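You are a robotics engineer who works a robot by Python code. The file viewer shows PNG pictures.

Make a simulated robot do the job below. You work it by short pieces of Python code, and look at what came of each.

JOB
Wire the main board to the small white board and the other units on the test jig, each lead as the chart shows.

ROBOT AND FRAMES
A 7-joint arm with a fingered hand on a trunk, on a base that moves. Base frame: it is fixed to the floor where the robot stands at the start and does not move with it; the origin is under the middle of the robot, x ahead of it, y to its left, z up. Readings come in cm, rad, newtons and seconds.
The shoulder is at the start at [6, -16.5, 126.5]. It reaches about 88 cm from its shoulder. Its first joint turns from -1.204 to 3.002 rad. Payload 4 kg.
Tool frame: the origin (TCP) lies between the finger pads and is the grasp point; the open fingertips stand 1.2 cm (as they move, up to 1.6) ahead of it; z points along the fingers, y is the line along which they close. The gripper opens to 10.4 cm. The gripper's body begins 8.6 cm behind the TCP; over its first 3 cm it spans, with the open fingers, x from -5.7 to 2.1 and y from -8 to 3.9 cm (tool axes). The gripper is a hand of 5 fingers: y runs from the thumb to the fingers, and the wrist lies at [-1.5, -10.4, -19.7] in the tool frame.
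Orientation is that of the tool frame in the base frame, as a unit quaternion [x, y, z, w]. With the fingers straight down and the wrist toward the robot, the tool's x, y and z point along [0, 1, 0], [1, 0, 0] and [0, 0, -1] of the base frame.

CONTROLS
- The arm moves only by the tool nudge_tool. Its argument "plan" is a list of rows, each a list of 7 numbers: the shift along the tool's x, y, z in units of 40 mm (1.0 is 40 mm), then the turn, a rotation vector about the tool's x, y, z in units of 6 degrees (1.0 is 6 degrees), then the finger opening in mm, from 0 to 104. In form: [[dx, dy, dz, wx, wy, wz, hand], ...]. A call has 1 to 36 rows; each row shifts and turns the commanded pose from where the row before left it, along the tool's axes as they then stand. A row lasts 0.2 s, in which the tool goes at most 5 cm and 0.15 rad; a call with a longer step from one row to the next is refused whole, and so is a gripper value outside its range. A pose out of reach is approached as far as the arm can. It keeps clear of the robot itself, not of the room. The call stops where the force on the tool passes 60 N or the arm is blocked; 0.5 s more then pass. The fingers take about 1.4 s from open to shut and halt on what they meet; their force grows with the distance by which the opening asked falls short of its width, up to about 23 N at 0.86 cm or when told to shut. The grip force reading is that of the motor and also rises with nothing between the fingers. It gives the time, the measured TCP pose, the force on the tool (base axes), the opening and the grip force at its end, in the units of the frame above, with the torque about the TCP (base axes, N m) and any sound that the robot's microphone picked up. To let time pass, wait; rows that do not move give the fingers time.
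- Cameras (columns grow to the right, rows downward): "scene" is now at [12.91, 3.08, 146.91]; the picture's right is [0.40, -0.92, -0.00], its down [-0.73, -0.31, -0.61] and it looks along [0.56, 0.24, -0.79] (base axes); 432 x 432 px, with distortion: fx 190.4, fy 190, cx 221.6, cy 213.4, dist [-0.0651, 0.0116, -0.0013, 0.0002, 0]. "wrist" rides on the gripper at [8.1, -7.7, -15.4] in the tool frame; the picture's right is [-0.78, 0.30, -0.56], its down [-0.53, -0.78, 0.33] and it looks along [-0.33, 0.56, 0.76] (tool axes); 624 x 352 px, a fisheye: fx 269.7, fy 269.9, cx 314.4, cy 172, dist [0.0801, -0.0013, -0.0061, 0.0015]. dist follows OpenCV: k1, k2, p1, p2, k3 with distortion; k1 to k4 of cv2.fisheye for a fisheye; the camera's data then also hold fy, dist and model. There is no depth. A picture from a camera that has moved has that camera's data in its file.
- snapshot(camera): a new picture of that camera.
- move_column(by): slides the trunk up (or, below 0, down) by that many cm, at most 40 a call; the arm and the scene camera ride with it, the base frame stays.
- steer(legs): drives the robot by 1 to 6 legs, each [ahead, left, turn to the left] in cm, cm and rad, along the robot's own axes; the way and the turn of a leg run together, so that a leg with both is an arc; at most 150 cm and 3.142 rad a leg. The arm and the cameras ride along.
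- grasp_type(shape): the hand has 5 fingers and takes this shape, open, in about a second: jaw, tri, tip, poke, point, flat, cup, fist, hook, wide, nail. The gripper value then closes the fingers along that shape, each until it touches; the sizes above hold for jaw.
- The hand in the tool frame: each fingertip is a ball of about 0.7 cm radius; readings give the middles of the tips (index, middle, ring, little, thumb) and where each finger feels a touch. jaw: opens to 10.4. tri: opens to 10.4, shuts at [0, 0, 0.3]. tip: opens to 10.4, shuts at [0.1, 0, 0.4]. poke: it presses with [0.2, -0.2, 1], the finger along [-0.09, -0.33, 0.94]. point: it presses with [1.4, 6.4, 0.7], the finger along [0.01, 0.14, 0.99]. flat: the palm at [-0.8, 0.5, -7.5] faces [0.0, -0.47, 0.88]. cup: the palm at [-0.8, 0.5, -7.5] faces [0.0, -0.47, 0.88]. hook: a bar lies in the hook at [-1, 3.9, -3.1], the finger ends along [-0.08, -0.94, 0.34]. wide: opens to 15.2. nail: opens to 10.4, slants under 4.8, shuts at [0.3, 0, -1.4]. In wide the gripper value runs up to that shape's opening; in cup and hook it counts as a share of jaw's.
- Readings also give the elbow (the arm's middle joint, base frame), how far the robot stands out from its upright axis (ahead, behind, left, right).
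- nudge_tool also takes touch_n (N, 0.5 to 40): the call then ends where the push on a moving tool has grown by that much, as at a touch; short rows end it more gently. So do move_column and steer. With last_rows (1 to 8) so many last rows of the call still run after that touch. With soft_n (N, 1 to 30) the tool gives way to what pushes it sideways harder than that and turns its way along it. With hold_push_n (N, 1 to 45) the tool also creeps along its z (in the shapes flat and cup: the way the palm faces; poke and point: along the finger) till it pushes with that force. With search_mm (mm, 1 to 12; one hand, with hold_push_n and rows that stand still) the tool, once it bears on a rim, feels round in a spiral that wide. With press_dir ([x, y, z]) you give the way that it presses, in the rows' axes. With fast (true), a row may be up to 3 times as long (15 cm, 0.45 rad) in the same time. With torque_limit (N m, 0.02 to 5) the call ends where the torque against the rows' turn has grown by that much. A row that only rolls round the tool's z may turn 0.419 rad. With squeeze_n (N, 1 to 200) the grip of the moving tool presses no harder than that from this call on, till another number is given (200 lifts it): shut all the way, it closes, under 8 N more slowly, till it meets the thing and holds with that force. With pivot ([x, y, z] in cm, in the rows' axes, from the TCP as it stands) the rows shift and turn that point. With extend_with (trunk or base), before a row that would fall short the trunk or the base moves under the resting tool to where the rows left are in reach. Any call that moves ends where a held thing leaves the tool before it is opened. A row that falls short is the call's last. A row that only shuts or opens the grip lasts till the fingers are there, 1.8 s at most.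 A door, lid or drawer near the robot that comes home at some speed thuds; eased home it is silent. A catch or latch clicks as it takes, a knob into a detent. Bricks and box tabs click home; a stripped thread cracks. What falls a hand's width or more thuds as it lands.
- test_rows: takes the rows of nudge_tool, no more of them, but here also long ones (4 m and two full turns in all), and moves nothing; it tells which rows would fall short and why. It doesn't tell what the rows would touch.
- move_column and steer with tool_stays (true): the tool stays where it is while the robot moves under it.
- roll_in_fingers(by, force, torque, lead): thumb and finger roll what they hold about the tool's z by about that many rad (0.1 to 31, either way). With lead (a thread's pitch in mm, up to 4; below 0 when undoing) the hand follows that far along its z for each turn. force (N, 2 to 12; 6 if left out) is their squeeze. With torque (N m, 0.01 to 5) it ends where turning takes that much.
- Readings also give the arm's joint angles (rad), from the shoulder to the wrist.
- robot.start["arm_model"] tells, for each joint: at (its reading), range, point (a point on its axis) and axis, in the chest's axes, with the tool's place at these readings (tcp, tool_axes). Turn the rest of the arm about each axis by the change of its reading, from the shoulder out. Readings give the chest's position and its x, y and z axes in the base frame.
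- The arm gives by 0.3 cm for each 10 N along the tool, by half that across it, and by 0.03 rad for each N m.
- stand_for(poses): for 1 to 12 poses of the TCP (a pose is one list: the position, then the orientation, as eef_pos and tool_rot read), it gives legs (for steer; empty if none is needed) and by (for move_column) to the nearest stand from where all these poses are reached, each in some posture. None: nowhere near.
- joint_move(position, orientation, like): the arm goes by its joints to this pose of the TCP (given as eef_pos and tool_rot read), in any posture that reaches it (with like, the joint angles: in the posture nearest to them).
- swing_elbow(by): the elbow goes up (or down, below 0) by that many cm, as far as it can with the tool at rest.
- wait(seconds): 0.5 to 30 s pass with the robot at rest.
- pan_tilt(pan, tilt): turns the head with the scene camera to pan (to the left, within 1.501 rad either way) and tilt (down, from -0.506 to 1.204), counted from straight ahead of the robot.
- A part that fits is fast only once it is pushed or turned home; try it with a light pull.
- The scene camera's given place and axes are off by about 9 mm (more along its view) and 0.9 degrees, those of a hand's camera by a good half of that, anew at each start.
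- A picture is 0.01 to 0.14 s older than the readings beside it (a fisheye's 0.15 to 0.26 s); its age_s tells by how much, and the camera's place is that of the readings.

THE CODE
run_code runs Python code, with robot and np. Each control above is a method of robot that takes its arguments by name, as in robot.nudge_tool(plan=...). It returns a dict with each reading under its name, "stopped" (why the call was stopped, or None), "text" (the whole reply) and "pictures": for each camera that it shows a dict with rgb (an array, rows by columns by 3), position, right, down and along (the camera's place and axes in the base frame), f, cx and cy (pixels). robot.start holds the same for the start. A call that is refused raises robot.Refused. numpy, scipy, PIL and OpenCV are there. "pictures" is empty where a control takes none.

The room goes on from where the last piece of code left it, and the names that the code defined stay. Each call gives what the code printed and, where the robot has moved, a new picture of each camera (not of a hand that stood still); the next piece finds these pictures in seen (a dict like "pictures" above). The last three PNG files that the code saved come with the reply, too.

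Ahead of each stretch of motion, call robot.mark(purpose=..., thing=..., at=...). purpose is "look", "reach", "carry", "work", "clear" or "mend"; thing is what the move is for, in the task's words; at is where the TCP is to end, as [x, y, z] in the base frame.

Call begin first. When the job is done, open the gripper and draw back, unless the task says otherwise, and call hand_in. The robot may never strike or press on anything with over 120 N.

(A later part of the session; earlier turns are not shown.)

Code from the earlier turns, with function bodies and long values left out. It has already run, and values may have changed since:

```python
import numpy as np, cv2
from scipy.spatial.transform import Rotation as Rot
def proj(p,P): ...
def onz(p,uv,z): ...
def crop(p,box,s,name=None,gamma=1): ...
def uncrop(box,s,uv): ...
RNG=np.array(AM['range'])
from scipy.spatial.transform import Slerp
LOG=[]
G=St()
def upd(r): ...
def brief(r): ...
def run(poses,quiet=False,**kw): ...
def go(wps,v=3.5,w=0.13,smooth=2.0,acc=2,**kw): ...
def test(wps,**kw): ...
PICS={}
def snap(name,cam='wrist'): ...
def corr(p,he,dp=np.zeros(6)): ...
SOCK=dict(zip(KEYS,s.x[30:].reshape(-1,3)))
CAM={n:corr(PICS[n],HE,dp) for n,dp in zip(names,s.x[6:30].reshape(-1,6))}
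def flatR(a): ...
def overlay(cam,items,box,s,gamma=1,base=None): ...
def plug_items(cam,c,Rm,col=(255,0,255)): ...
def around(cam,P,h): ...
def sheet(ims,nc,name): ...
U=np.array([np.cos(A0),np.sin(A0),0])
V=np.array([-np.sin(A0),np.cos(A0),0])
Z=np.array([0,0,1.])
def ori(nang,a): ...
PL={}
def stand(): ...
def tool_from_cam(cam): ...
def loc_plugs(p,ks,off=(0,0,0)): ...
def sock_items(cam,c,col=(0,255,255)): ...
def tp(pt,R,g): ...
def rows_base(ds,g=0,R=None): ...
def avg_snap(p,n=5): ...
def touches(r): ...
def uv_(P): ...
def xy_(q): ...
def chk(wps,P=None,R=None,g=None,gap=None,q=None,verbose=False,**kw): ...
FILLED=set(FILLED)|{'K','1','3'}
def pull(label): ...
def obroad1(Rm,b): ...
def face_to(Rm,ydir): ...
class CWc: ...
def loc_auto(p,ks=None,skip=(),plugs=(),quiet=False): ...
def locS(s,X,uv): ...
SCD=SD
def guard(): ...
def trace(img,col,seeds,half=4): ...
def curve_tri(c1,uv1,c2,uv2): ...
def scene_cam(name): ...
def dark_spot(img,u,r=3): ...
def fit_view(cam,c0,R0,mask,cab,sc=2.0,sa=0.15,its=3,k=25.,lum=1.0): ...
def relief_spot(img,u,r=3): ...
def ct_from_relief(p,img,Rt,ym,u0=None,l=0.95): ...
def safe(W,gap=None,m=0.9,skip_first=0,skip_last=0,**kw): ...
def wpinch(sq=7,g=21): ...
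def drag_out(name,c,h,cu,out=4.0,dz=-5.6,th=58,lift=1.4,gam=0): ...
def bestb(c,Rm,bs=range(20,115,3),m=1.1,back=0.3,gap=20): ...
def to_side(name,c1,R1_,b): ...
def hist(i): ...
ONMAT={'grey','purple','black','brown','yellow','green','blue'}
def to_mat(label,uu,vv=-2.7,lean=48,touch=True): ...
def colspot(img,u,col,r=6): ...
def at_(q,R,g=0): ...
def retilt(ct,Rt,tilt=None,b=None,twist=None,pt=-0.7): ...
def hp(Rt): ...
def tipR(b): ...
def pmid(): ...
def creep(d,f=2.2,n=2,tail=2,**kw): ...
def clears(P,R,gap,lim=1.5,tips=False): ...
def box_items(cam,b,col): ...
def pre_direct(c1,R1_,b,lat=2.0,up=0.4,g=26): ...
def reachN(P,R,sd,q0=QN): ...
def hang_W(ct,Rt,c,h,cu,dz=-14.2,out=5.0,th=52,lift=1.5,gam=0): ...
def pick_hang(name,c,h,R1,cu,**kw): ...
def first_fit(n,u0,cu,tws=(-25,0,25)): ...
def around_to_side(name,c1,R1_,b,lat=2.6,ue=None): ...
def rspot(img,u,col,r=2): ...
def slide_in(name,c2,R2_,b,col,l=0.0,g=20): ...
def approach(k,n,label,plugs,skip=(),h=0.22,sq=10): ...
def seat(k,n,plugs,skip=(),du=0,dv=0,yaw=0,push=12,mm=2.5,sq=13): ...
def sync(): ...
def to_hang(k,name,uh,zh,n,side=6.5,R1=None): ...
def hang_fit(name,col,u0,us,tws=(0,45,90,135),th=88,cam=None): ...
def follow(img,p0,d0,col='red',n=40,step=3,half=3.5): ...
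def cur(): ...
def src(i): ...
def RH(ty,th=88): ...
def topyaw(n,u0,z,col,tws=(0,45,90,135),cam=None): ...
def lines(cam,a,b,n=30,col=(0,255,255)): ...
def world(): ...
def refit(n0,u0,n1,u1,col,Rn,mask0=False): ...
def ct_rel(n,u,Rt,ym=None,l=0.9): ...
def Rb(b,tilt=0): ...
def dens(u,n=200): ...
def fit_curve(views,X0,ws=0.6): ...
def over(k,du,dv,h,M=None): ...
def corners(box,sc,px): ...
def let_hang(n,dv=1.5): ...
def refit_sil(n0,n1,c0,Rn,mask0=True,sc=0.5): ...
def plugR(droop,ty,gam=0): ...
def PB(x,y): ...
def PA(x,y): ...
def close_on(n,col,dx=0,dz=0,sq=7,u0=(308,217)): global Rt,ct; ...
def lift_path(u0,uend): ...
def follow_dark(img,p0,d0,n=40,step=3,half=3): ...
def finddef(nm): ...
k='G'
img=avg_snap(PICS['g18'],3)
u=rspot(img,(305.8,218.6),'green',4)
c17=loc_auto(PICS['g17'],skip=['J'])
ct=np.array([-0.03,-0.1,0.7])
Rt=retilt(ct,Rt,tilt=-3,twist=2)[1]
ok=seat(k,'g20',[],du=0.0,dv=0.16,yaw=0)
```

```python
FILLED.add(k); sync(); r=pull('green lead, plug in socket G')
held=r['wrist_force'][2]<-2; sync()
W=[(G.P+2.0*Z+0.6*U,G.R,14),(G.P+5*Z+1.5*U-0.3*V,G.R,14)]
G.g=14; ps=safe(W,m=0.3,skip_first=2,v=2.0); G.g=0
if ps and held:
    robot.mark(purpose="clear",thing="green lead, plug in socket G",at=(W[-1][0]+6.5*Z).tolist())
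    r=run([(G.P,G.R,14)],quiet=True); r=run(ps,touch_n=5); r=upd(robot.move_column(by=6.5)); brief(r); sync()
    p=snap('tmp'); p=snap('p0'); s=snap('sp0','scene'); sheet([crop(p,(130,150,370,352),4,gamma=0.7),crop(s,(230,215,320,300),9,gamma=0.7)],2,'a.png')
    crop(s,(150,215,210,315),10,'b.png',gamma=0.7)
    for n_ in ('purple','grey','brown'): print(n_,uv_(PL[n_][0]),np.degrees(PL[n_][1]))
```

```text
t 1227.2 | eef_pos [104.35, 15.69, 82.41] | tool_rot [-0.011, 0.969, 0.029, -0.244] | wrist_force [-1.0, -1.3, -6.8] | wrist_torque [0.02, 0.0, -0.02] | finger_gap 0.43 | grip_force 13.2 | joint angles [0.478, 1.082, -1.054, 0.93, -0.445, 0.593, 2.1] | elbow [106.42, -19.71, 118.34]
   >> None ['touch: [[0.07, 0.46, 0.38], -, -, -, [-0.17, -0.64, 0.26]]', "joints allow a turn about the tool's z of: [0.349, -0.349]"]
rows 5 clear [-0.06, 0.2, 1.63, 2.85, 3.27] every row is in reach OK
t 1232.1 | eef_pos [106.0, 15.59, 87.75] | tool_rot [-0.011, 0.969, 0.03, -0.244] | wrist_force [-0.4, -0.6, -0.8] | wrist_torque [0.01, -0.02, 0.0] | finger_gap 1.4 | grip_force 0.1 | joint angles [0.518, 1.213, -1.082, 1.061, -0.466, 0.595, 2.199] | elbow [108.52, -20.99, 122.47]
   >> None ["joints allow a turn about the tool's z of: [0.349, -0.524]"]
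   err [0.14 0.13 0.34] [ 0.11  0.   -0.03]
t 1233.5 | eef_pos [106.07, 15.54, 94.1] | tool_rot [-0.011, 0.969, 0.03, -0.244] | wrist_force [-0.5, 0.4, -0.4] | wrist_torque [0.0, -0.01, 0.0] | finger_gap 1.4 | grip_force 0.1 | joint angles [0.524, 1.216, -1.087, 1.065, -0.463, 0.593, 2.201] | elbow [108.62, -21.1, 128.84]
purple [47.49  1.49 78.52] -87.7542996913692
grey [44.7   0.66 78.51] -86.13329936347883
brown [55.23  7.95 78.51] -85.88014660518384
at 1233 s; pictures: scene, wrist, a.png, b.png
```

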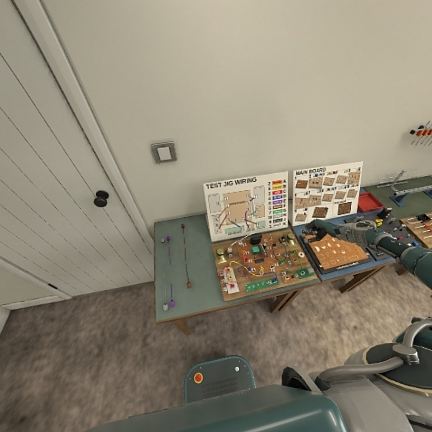

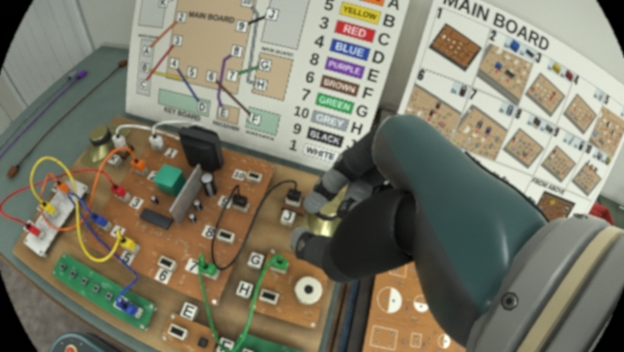

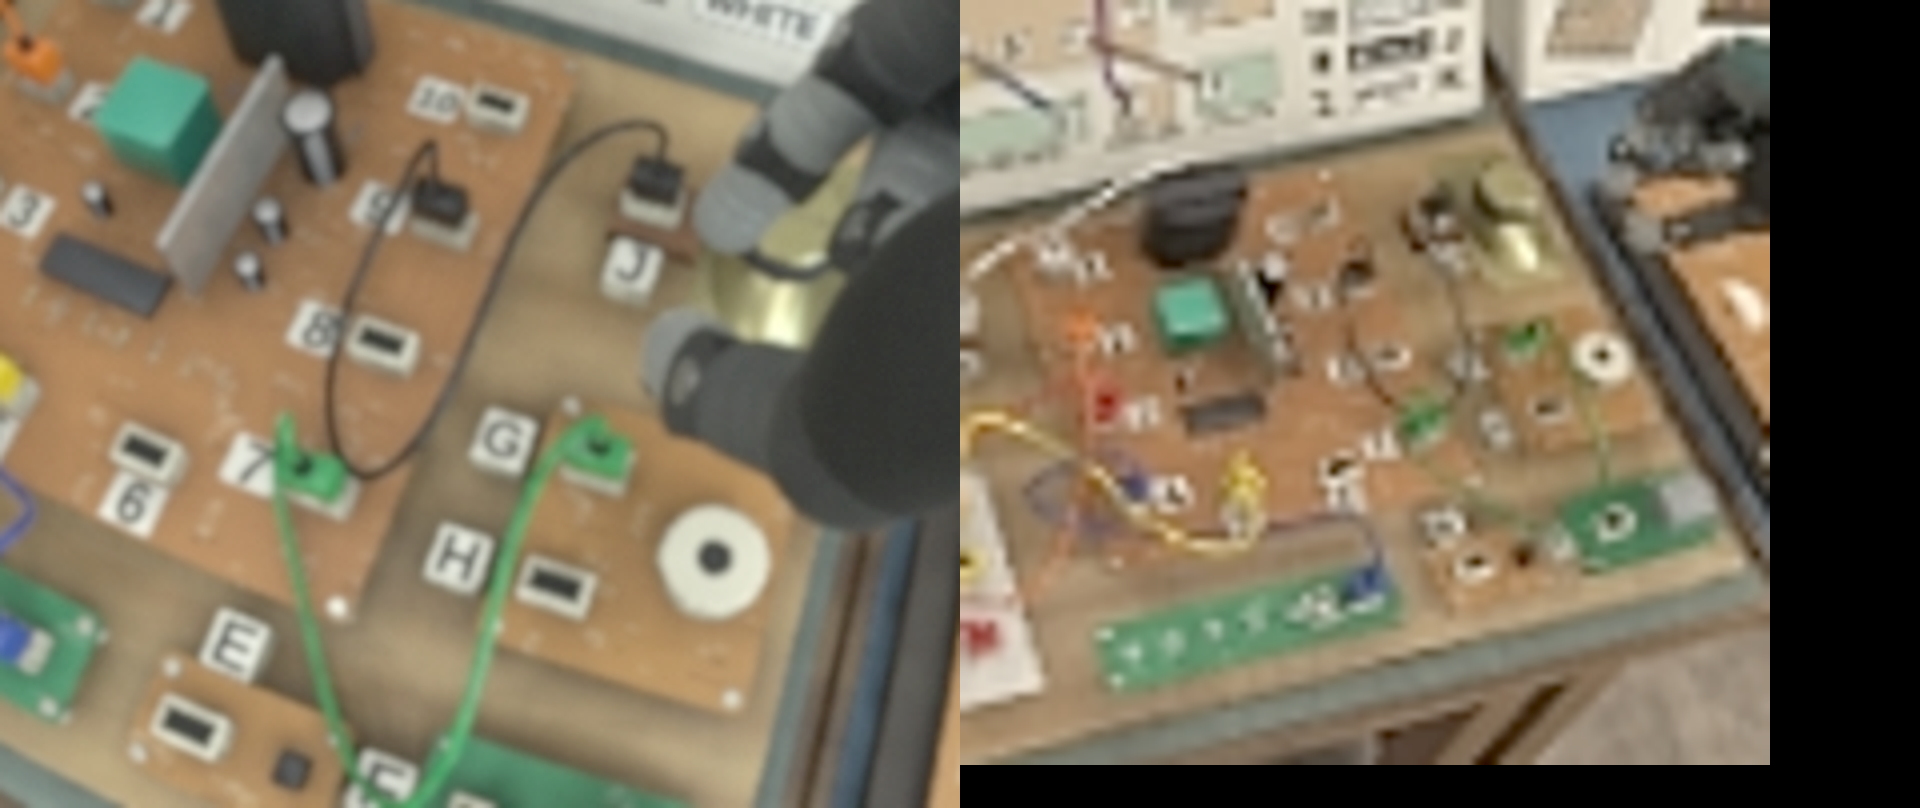

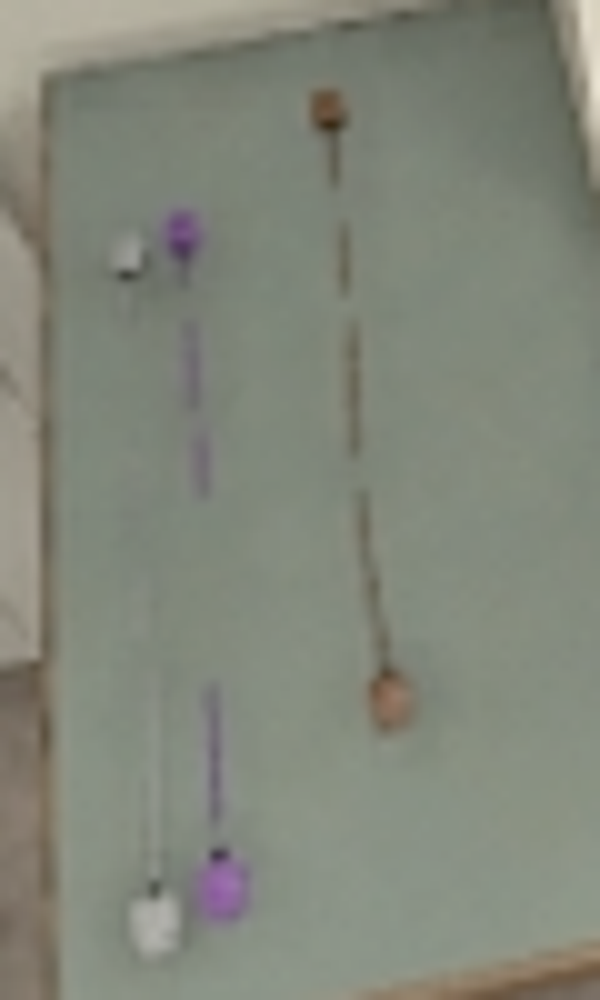

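```python
name='purple'; c,h=PL[name]; R1=ori(h,18); hov=tp(c+np.array([0,0.8,2.2]),R1,17); sl=Slerp([0,1],Rot.concatenate([G.R,R1]))
W=[(xy_([92,3,100]),sl(0.3),17),(xy_([70,-1,98]),sl(0.7),17),(xy_([52,1,88]),sl(0.97),17),hov]; print(test(W)); q1=chk(W)
print(stand()); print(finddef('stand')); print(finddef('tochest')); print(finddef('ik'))
w0=tp(c+0.35*Z,R1,14); ct_=R1.inv().apply(c-w0[0]); Rt_=R1.inv().as_matrix()@flatR(h)
for cu in (47.8,52):
    WH=hang_W(ct_,Rt_,c,h,cu); t=test(W+[w0]+WH); print(cu,t); q2=chk([w0]+WH,P=hov[0],R=hov[1],q=q1,gap=16,v=3)
    side=tp(xy_([cu,-7.1,63.55]),obroad1(face_to(RH(-3,89),V),22),20); print(test(W+[w0]+WH+[side])[:400])
```

```text
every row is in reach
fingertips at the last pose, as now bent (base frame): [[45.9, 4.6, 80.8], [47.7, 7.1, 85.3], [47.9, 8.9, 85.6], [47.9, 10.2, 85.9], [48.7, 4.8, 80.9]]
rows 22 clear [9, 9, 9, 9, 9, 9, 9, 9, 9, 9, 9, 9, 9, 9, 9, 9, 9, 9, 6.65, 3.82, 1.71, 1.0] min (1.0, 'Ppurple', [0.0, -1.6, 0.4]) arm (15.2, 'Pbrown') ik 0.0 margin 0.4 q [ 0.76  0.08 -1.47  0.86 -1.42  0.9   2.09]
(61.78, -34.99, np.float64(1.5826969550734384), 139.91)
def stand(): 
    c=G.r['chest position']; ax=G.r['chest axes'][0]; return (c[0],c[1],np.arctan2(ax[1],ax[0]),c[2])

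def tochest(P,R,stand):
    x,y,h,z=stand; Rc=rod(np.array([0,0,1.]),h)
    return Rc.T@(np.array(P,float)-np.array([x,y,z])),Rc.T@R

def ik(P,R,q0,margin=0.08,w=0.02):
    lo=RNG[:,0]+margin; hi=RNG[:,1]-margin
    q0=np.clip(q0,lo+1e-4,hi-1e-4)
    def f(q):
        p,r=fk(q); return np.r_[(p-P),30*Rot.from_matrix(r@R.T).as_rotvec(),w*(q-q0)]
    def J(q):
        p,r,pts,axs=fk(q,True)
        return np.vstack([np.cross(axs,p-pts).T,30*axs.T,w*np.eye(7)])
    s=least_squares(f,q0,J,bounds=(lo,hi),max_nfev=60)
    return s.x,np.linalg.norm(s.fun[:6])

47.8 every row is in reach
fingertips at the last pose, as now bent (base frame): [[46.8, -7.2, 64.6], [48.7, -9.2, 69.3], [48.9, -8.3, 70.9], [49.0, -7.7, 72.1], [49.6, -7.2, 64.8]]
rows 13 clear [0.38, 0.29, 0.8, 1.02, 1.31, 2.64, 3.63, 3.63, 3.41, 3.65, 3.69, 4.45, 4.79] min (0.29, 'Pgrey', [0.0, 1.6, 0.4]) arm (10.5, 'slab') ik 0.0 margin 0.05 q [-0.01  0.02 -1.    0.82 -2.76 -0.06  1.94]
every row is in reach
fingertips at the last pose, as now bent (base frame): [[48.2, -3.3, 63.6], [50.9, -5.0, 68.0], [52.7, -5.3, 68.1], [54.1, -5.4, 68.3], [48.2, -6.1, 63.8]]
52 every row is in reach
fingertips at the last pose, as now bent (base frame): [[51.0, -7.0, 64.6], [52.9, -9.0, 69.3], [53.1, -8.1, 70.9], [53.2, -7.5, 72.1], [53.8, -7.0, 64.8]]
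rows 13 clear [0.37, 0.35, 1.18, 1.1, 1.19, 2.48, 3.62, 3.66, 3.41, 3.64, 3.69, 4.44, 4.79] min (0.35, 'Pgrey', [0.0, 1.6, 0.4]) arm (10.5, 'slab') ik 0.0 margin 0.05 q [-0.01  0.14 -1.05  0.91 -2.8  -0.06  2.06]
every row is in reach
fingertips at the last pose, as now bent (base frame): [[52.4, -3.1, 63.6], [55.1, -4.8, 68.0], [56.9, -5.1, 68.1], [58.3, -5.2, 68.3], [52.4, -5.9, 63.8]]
at 1233 s; pictures: scene, wrist
```

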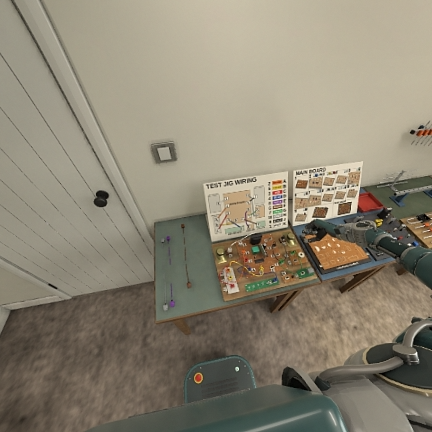

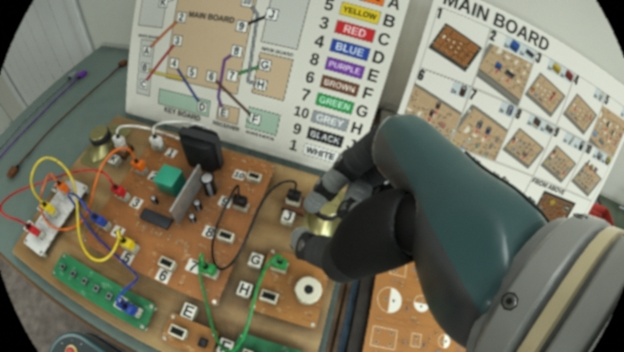

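```python
for r_ in LOG[-26:]: print(r_['time'] if 'time' in r_ else r_['text'][:12],uv_(np.array(r_['eef_pos'])),r_['joint angles'],r_['finger_gap'],r_['fingertips'][0],r_['fingertips'][4])
print(RNG.T); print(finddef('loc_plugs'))
```

```text
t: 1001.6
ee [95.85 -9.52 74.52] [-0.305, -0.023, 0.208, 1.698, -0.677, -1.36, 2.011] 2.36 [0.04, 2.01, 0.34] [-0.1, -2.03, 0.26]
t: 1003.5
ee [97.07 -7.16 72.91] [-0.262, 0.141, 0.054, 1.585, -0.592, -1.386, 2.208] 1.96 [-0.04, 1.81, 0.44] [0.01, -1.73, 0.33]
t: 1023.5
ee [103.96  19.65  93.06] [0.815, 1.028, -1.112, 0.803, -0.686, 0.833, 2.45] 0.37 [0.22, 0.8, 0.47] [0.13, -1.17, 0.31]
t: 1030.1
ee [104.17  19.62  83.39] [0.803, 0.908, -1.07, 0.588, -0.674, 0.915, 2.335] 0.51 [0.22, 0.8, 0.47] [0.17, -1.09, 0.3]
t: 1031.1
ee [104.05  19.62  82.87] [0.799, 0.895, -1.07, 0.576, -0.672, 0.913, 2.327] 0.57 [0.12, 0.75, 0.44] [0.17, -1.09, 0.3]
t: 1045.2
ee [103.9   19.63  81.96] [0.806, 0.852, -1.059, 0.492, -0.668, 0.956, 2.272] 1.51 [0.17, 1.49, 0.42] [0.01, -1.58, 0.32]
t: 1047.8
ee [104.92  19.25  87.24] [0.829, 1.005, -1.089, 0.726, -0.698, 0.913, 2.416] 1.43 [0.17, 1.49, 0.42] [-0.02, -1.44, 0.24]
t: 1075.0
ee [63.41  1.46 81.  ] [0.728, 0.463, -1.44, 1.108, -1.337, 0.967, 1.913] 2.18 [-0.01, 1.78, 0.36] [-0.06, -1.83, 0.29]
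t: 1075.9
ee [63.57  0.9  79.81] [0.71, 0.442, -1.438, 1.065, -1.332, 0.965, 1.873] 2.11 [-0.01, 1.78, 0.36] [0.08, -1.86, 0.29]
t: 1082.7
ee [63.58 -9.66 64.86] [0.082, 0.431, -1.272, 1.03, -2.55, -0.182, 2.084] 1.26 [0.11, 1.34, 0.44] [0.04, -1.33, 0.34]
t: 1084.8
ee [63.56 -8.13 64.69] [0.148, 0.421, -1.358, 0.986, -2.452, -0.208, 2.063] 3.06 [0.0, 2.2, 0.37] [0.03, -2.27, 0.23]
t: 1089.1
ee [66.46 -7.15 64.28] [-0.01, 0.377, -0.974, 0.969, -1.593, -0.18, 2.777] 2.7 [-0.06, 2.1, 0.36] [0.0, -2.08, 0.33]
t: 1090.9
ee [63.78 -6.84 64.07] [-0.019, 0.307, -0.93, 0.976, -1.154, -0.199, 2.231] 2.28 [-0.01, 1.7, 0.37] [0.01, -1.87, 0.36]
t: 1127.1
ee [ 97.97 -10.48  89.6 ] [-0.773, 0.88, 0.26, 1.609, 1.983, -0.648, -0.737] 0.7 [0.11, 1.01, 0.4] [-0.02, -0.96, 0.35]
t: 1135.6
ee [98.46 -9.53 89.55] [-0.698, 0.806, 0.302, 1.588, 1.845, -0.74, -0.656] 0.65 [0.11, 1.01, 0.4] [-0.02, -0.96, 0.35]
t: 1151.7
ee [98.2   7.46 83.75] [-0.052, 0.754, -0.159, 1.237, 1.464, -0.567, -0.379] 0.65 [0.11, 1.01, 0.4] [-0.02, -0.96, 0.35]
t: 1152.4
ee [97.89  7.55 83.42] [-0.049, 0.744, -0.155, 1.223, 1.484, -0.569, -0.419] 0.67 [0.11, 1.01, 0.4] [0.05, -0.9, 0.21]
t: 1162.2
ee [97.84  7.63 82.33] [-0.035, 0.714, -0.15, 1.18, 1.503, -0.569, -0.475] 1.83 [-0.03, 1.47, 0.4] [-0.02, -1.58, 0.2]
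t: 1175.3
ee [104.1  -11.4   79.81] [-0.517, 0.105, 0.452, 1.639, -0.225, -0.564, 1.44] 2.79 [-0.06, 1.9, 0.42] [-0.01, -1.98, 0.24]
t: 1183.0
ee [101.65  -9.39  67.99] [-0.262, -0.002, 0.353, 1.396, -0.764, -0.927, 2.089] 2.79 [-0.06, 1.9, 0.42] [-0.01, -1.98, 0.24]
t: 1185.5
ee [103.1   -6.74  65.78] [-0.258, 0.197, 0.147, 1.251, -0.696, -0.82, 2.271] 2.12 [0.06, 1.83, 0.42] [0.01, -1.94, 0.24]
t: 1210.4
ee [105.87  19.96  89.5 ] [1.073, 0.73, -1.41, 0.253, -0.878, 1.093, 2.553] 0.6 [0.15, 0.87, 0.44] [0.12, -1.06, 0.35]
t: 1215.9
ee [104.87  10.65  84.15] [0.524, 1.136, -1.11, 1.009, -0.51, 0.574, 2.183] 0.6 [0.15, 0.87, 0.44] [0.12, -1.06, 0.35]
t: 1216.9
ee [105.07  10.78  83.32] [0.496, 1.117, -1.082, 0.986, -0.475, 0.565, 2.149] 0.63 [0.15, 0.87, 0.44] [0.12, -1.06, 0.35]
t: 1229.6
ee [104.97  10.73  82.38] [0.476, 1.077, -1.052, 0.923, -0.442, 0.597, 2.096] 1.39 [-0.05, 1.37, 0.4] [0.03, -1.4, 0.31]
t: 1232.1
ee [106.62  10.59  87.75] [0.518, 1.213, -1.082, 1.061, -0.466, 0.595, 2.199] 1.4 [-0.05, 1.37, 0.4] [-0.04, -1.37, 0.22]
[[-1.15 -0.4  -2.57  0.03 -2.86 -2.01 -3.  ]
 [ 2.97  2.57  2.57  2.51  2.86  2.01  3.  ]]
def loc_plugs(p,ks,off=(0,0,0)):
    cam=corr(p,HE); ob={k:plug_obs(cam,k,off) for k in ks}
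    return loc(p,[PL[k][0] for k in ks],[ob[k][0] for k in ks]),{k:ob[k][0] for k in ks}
at 1233 s; pictures: none, as the robot has not moved
```

```python
G.g=14; ps=safe(W,m=0.9)
if ps:
    robot.mark(purpose="reach",thing="purple lead, near plug",at=tp(c+0.45*Z,R1,0)[0].tolist())
    r=run(ps,touch_n=8); print(r['fingertips'])
    p=snap('tmp'); p=snap('p1'); cam,ob=loc_plugs(p,['purple','grey','brown']); CAM['p1']=cam
    print('tool by cam',tool_from_cam(cam)[0]-G.P,{k_:(proj(cam,PL[k_][0])[0]-ob[k_]).round(1) for k_ in ob})
    overlay(cam,sum([plug_items(cam,PL[k_][0],flatR(PL[k_][1])) for k_ in ob],[]),(240,140,380,280),7).save('a.png')
```

```text
rows 22 clear [9, 9, 9, 9, 9, 9, 9, 9, 9, 9, 9, 9, 9, 9, 9, 9, 9, 9, 6.65, 3.82, 1.71, 1.0] every row is in reach OK
t 1261.8 | eef_pos [47.2, 4.74, 81.24] | tool_rot [0.712, -0.685, 0.112, 0.109] | wrist_force [1.1, 0.0, -0.6] | wrist_torque [0.01, 0.03, -0.01] | finger_gap 1.79 | grip_force 0.0 | joint angles [0.75, 0.101, -1.456, 0.89, -1.449, 0.899, 2.1] | elbow [78.68, -5.53, 115.11]
   >> None ["joints allow a turn about the tool's z of: [0.524, -0.349]"]
   err [-0.09  0.08  0.15] [ 0.02  0.1  -0.05]
[[0.08, 1.48, 0.39], [-0.92, -0.27, -4.79], [-2.48, -0.68, -5.46], [-3.67, -0.82, -6.17], [0.03, -1.67, 0.21]]
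loc n 3 d [-0.2  -0.09  0.03] [-0.04  0.05 -0.13]
tool by cam [ 0.   -0.17 -0.03] {'purple': array([ 0.7, -0.4]), 'grey': array([0. , 0.1]), 'brown': array([-0.4,  0.1])}
at 1262 s; pictures: scene, wrist, a.png
```

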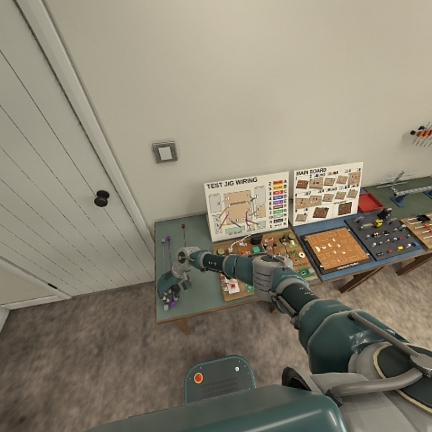

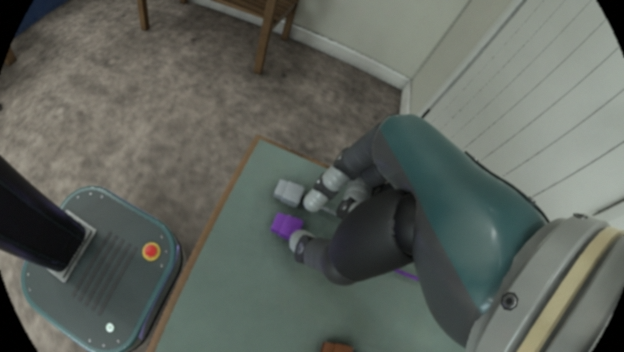

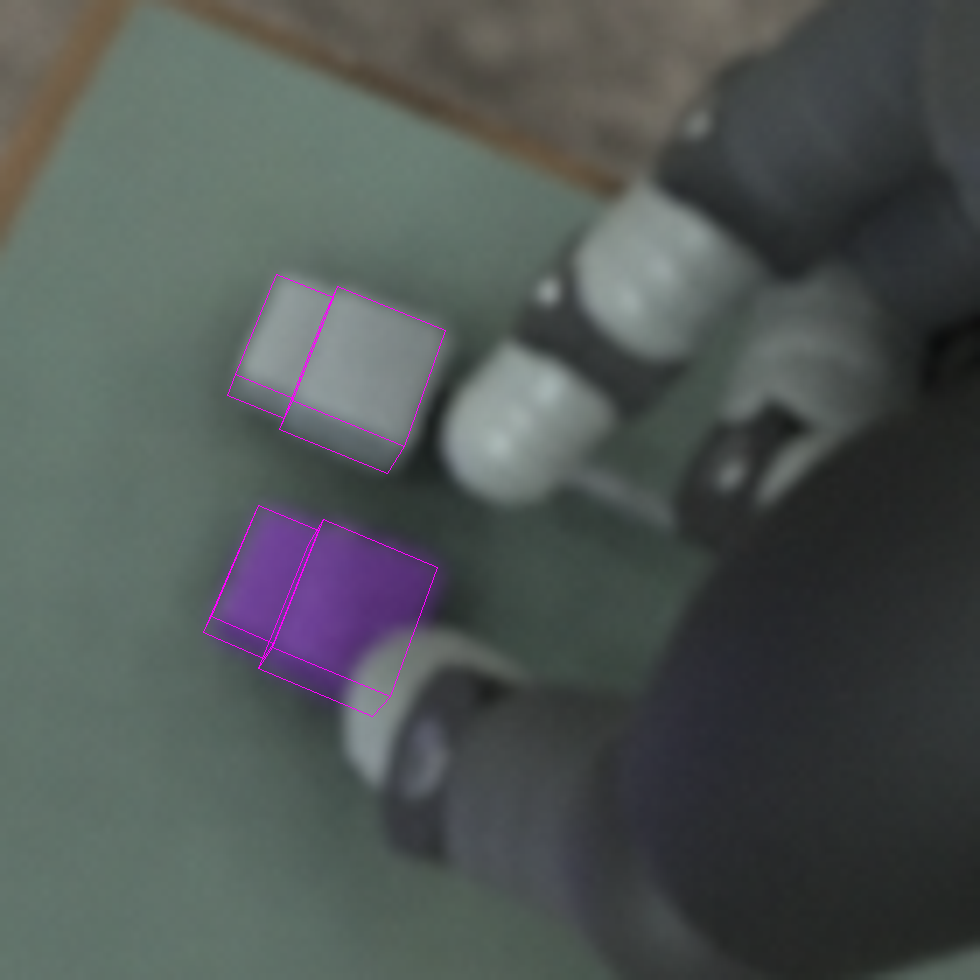

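```python
G.P,G.R=tool_from_cam(cam); ONMAT.discard('purple'); cc=c+0.36*V+0.0*U
r=go([tp(cc+np.array([0,0.15,1.3]),R1,17),tp(cc+0.7*Z,R1,17)],v=1.2,smooth=1,touch_n=3); print(r['fingertips'])
p=snap('tmp'); p=snap('p2'); cam,ob=loc_plugs(p,['purple','grey']); CAM['p2']=cam; Pc,Rc=tool_from_cam(cam); tps=Pc+Rc.apply(np.array(r['fingertips'])[[0,4]]); print(uv_(tps),uv_(c),uv_(PL['grey'][0]))
overlay(cam,sum([plug_items(cam,PL[k_][0],flatR(PL[k_][1])) for k_ in ob],[]),(260,160,360,270),9).save('a.png')
```

```text
t 1263.1 | eef_pos [47.39, 4.41, 79.56] | tool_rot [0.712, -0.685, 0.112, 0.109] | wrist_force [-0.5, -1.2, 0.7] | wrist_torque [0.01, -0.03, -0.02] | finger_gap 1.79 | grip_force 0.0 | joint angles [0.726, 0.072, -1.447, 0.819, -1.435, 0.892, 2.039] | elbow [77.68, -6.33, 114.72]
   >> None ["joints allow a turn about the tool's z of: [0.524, -0.349]"]
   err [ 0.12  0.2  -0.03] [ 0.02  0.1  -0.05]
[[0.08, 1.48, 0.39], [-0.92, -0.27, -4.79], [-2.48, -0.68, -5.46], [-3.67, -0.82, -6.17], [0.03, -1.67, 0.21]]
loc n 2 d [-0.05  0.05 -0.13] [ 0.01 -0.01 -0.03]
[[45.97  1.99 79.11]
 [49.13  2.06 79.26]] [47.49  1.49 78.52] [44.7   0.66 78.51]
at 1263 s; pictures: scene, wrist, a.png
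```

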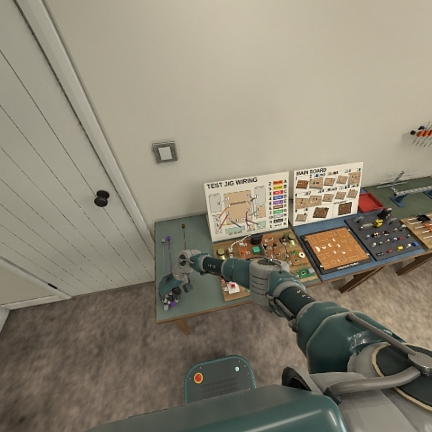

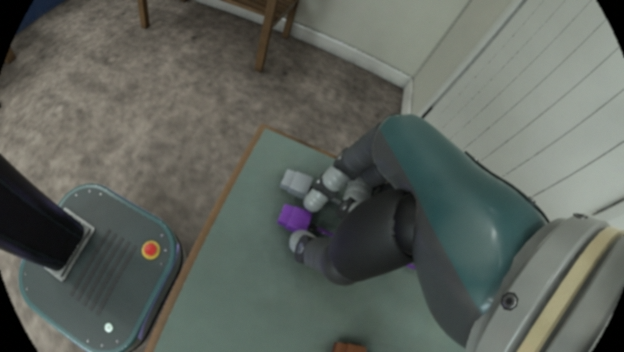

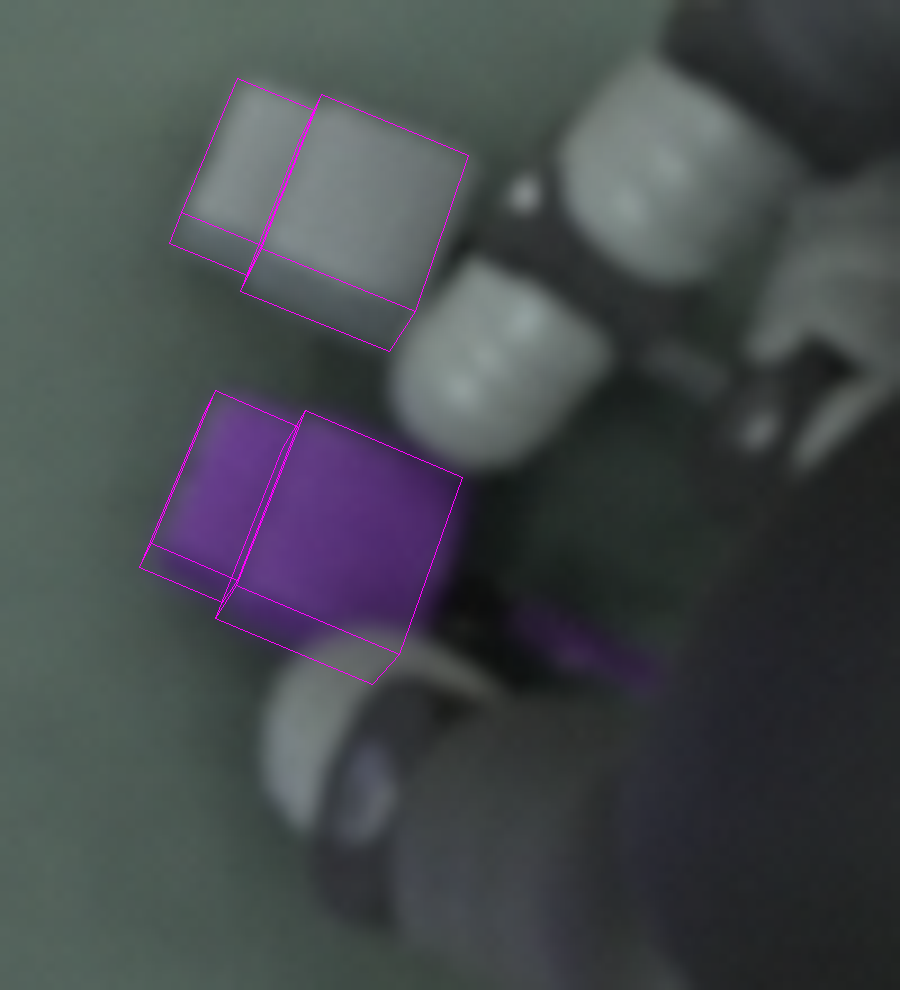

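```python
G.P,G.R=Pc,Rc; sync()
r=upd(robot.nudge_tool(plan=rows_base([-0.1*Z-0.1*V]*2+[-0.1*Z]*5,g=17),touch_n=1.8)); print('touch',r['eef_pos'],r['wrist_force'],touches(r))
dn=G.R.inv().apply([0,0,-1.]).tolist()
r=upd(robot.nudge_tool(plan=[[0,0,0,0,0,0,0]]*2,hold_push_n=2,press_dir=dn,squeeze_n=7)); G.g=0; print('pinch',r['finger_gap'],r['grip_force'],touches(r),r['fingertips'])
p=snap('tmp'); p=snap('p3'); cam,ob=loc_plugs(p,['purple','grey']); CAM['p3']=cam; Pc,Rc=tool_from_cam(cam); tps=Pc+Rc.apply(np.array(r['fingertips'])[[0,4]]); print(uv_(tps),uv_(c))
overlay(cam,sum([plug_items(cam,PL[k_][0],flatR(PL[k_][1])) for k_ in ob],[]),(260,160,360,270),9).save('a.png')
```

```text
touch [47.42, 4.29, 79.34] [1.1, -0.1, 2.7] [None, None, None, None, [-0.5, -1.79, 1.23]]
pinch 1.0 2.8 [[0.09, 0.74, 0.35], None, None, None, [-0.11, -0.95, 0.48]] [[0.13, 1.3, 0.37], [-0.89, -0.3, -5.23], [-2.54, -0.61, -6.08], [-3.66, -0.79, -6.73], [-0.08, -1.43, 0.29]]
loc n 2 d [-0.06  0.19 -0.12] [ 0.03 -0.01 -0.  ]
[[46.26  1.78 78.77]
 [48.99  1.98 78.78]] [47.49  1.49 78.52]
at 1266 s; pictures: scene, wrist, a.png
```

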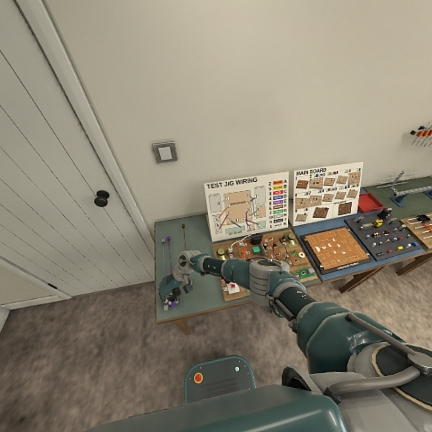

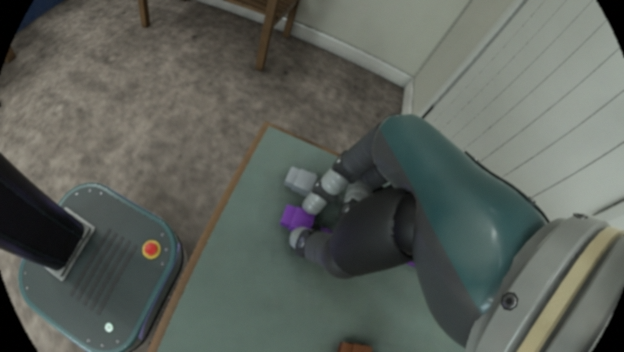

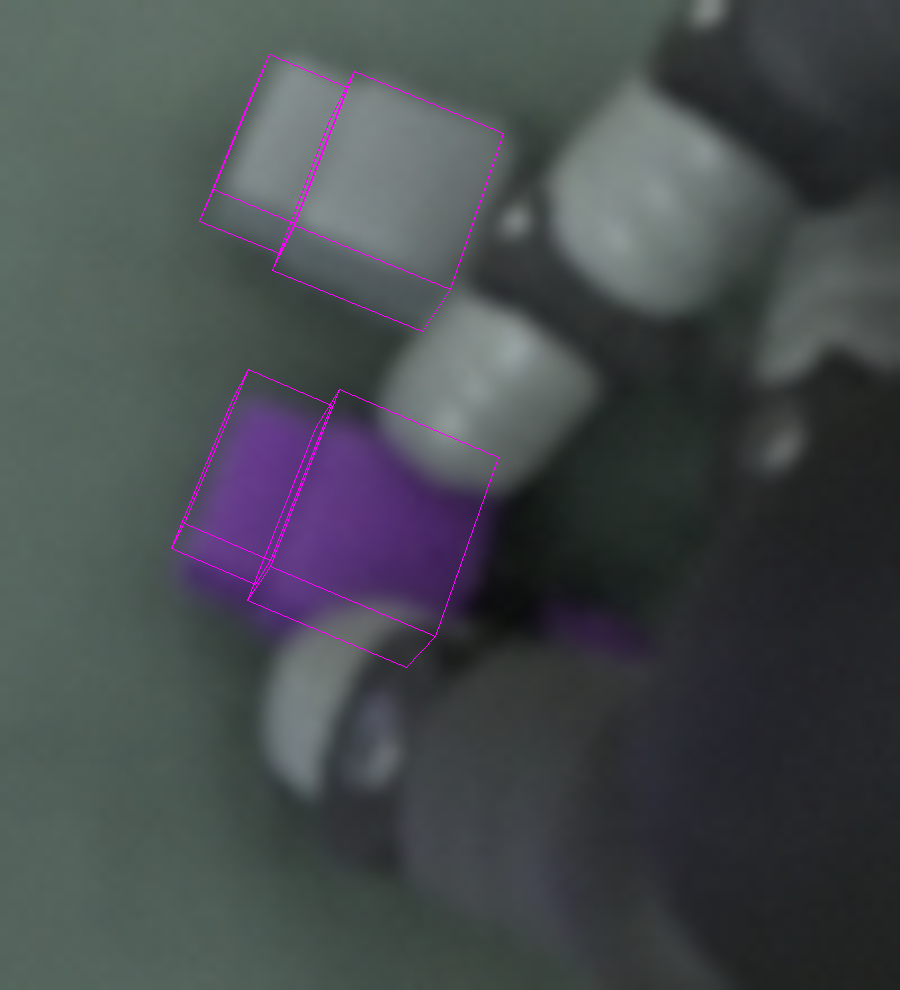

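```python
r=upd(robot.nudge_tool(plan=[[0,0,0,0,0,0,0]]*2,squeeze_n=7)); print(r['finger_gap'],r['grip_force'],touches(r),r['fingertips'],r['wrist_force'])
sync(); c_now=c+0.18*U+0.02*V; ct=Rc.inv().apply(c_now-Pc); Rt=G.R.inv().as_matrix()@flatR(h); cu=48.6
WH=hang_W(ct,Rt,G.P+G.R.apply(ct),h,cu); ps=safe(WH,gap=14,m=0.5,skip_first=3,v=2.6); print([uv_(w[0]) for w in WH])
```

```text
1.01 3.4 [[0.13, 0.85, 0.38], None, None, None, [-0.16, -0.95, 0.41]] [[0.13, 1.3, 0.37], [-0.88, -0.26, -5.43], [-2.5, -0.67, -6.21], [-3.62, -0.71, -6.7], [-0.08, -1.43, 0.29]] [0.8, 1.2, 1.0]
rows 13 clear [-0.18, 0.37, 1.21, 0.75, 1.41, 2.78, 3.38, 3.3, 3.17, 3.32, 3.39, 4.11, 4.41] every row is in reach OK
[array([47.51,  0.46, 80.74]), array([48.  , -3.48, 80.65]), array([48.48, -8.63, 78.25]), array([ 48.48, -10.07,  73.27]), array([48.48, -9.34, 65.06])]
at 1266 s; pictures: scene, wrist
```

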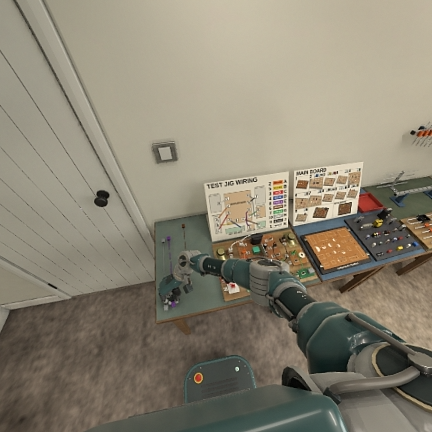

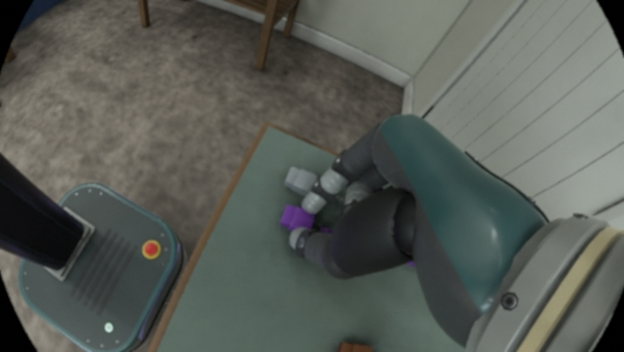

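```python
for r_ in LOG[-60:]:
    if 0.9<r_['finger_gap']<1.35: print(r_['text'][:10].strip(),uv_(np.array(r_['eef_pos'])),r_['finger_gap'],r_['grip_force'],touches(r_)[0],touches(r_)[4])
s=scene_cam('sp3'); s0=corr(PICS['sp0'],np.zeros(6),SCD); s0['cx'],s0['cy']=s['cx'],s['cy']
pts=uncrop((150,215,210,315),10,[(127,255),(183,233),(328,108),(155,920),(223,888),(391,700)]); print(uv_(onz(s0,pts,78.6)))
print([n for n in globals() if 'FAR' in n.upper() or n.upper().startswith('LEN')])
```

```text
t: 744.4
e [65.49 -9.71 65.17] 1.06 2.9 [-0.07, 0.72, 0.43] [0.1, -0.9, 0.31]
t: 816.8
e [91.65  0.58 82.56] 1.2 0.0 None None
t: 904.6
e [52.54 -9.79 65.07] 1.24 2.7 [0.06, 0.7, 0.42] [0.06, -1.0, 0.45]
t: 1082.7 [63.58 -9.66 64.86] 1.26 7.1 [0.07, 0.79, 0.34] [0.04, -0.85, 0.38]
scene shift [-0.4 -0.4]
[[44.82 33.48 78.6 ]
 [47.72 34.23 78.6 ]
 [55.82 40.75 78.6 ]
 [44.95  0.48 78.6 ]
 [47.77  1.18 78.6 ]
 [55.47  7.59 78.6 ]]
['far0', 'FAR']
at 1266 s; pictures: none, as the robot has not moved
```

```python
WH[0]=(WH[0][0]+0.35*U+0.3*V,WH[0][1],0); ps=safe(WH,gap=14,m=0.5,skip_first=3,v=2.6)
if ps:
    robot.mark(purpose="carry",thing="purple lead, near plug, over the bench edge for a broad grip",at=WH[-1][0].tolist())
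    r=run(ps); s=snap('sp4','scene'); p=snap('tmp'); p=snap('p4'); sheet([crop(p,(230,150,390,290),5,gamma=0.7),crop(s,(140,215,250,355),5,gamma=0.7)],2,'b.png')
```

```text
rows 13 clear [-0.06, 0.5, 1.21, 0.76, 1.37, 2.76, 3.39, 3.3, 3.16, 3.33, 3.39, 4.11, 4.41] every row is in reach OK
t 1269.4 | eef_pos [49.07, -7.25, 65.23] | tool_rot [0.694, -0.658, -0.211, -0.2] | wrist_force [-0.5, -0.1, 0.5] | wrist_torque [0.01, 0.0, 0.03] | finger_gap 0.6 | grip_force 3.0 | joint angles [0.0, 0.073, -1.033, 0.873, -2.649, -0.04, 1.876] | elbow [78.22, -27.8, 105.85]
   >> None ['touch: [[0.15, 0.73, 0.48], -, -, -, [0.08, -0.77, 0.41]]', "joints allow a turn about the tool's z of: [0.873, -1.571]"]
   err [ 0.2  -0.2   0.17] [-0.28 -0.05  0.36]
at 1269 s; pictures: scene, wrist, b.png
```

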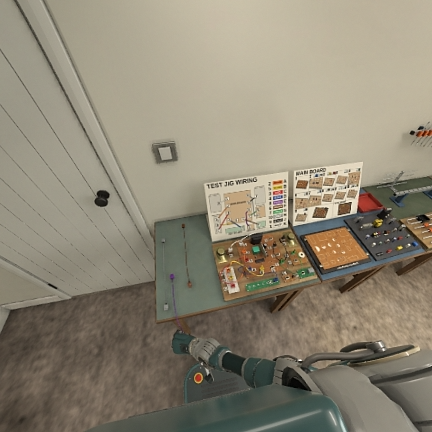

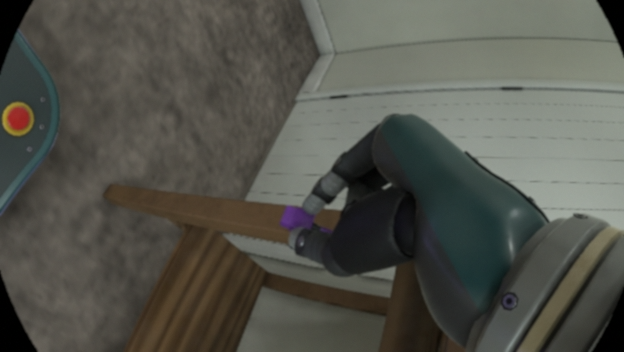

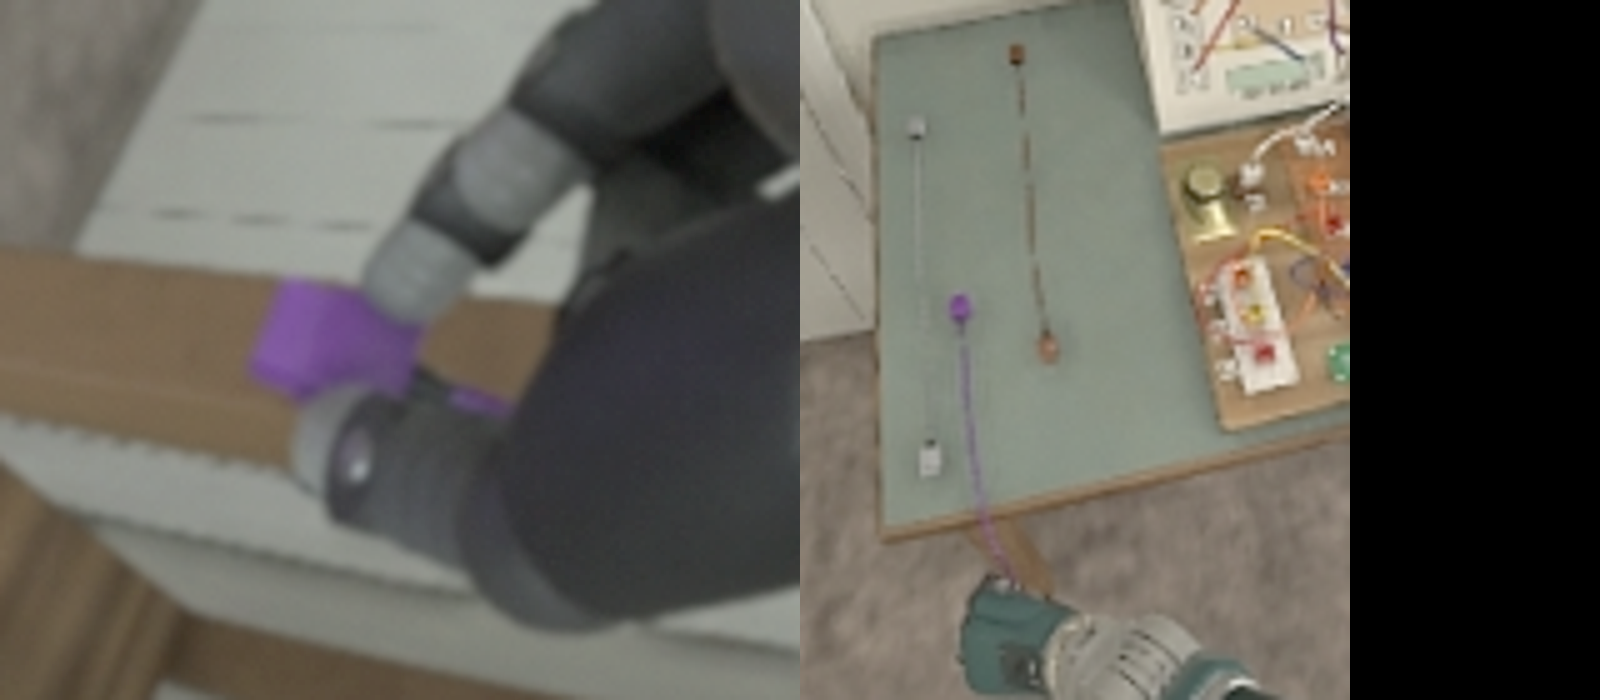

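```python
p=let_hang('p5'); crop(p,(230,150,390,290),5,'b.png',gamma=0.7)
```

```text
(3.27, 'slab', [-4.2, 2.0, -8.0])
t 1271.7 | eef_pos [48.95, -5.73, 64.83] | tool_rot [0.695, -0.659, -0.21, -0.199] | wrist_force [0.3, -0.3, -0.4] | wrist_torque [0.02, 0.02, 0.03] | finger_gap 3.2 | grip_force 0.0 | joint angles [0.054, 0.063, -1.084, 0.82, -2.615, -0.056, 1.904] | elbow [77.64, -26.18, 105.88]
   >> None ["joints allow a turn about the tool's z of: [0.698, -1.396]"]
   err [-0.05  0.02 -0.1 ] [-0.2  -0.01 -0.  ]
scene shift [-0.2 -0.6]
at 1272 s; pictures: scene, wrist, a.png, b.png
```

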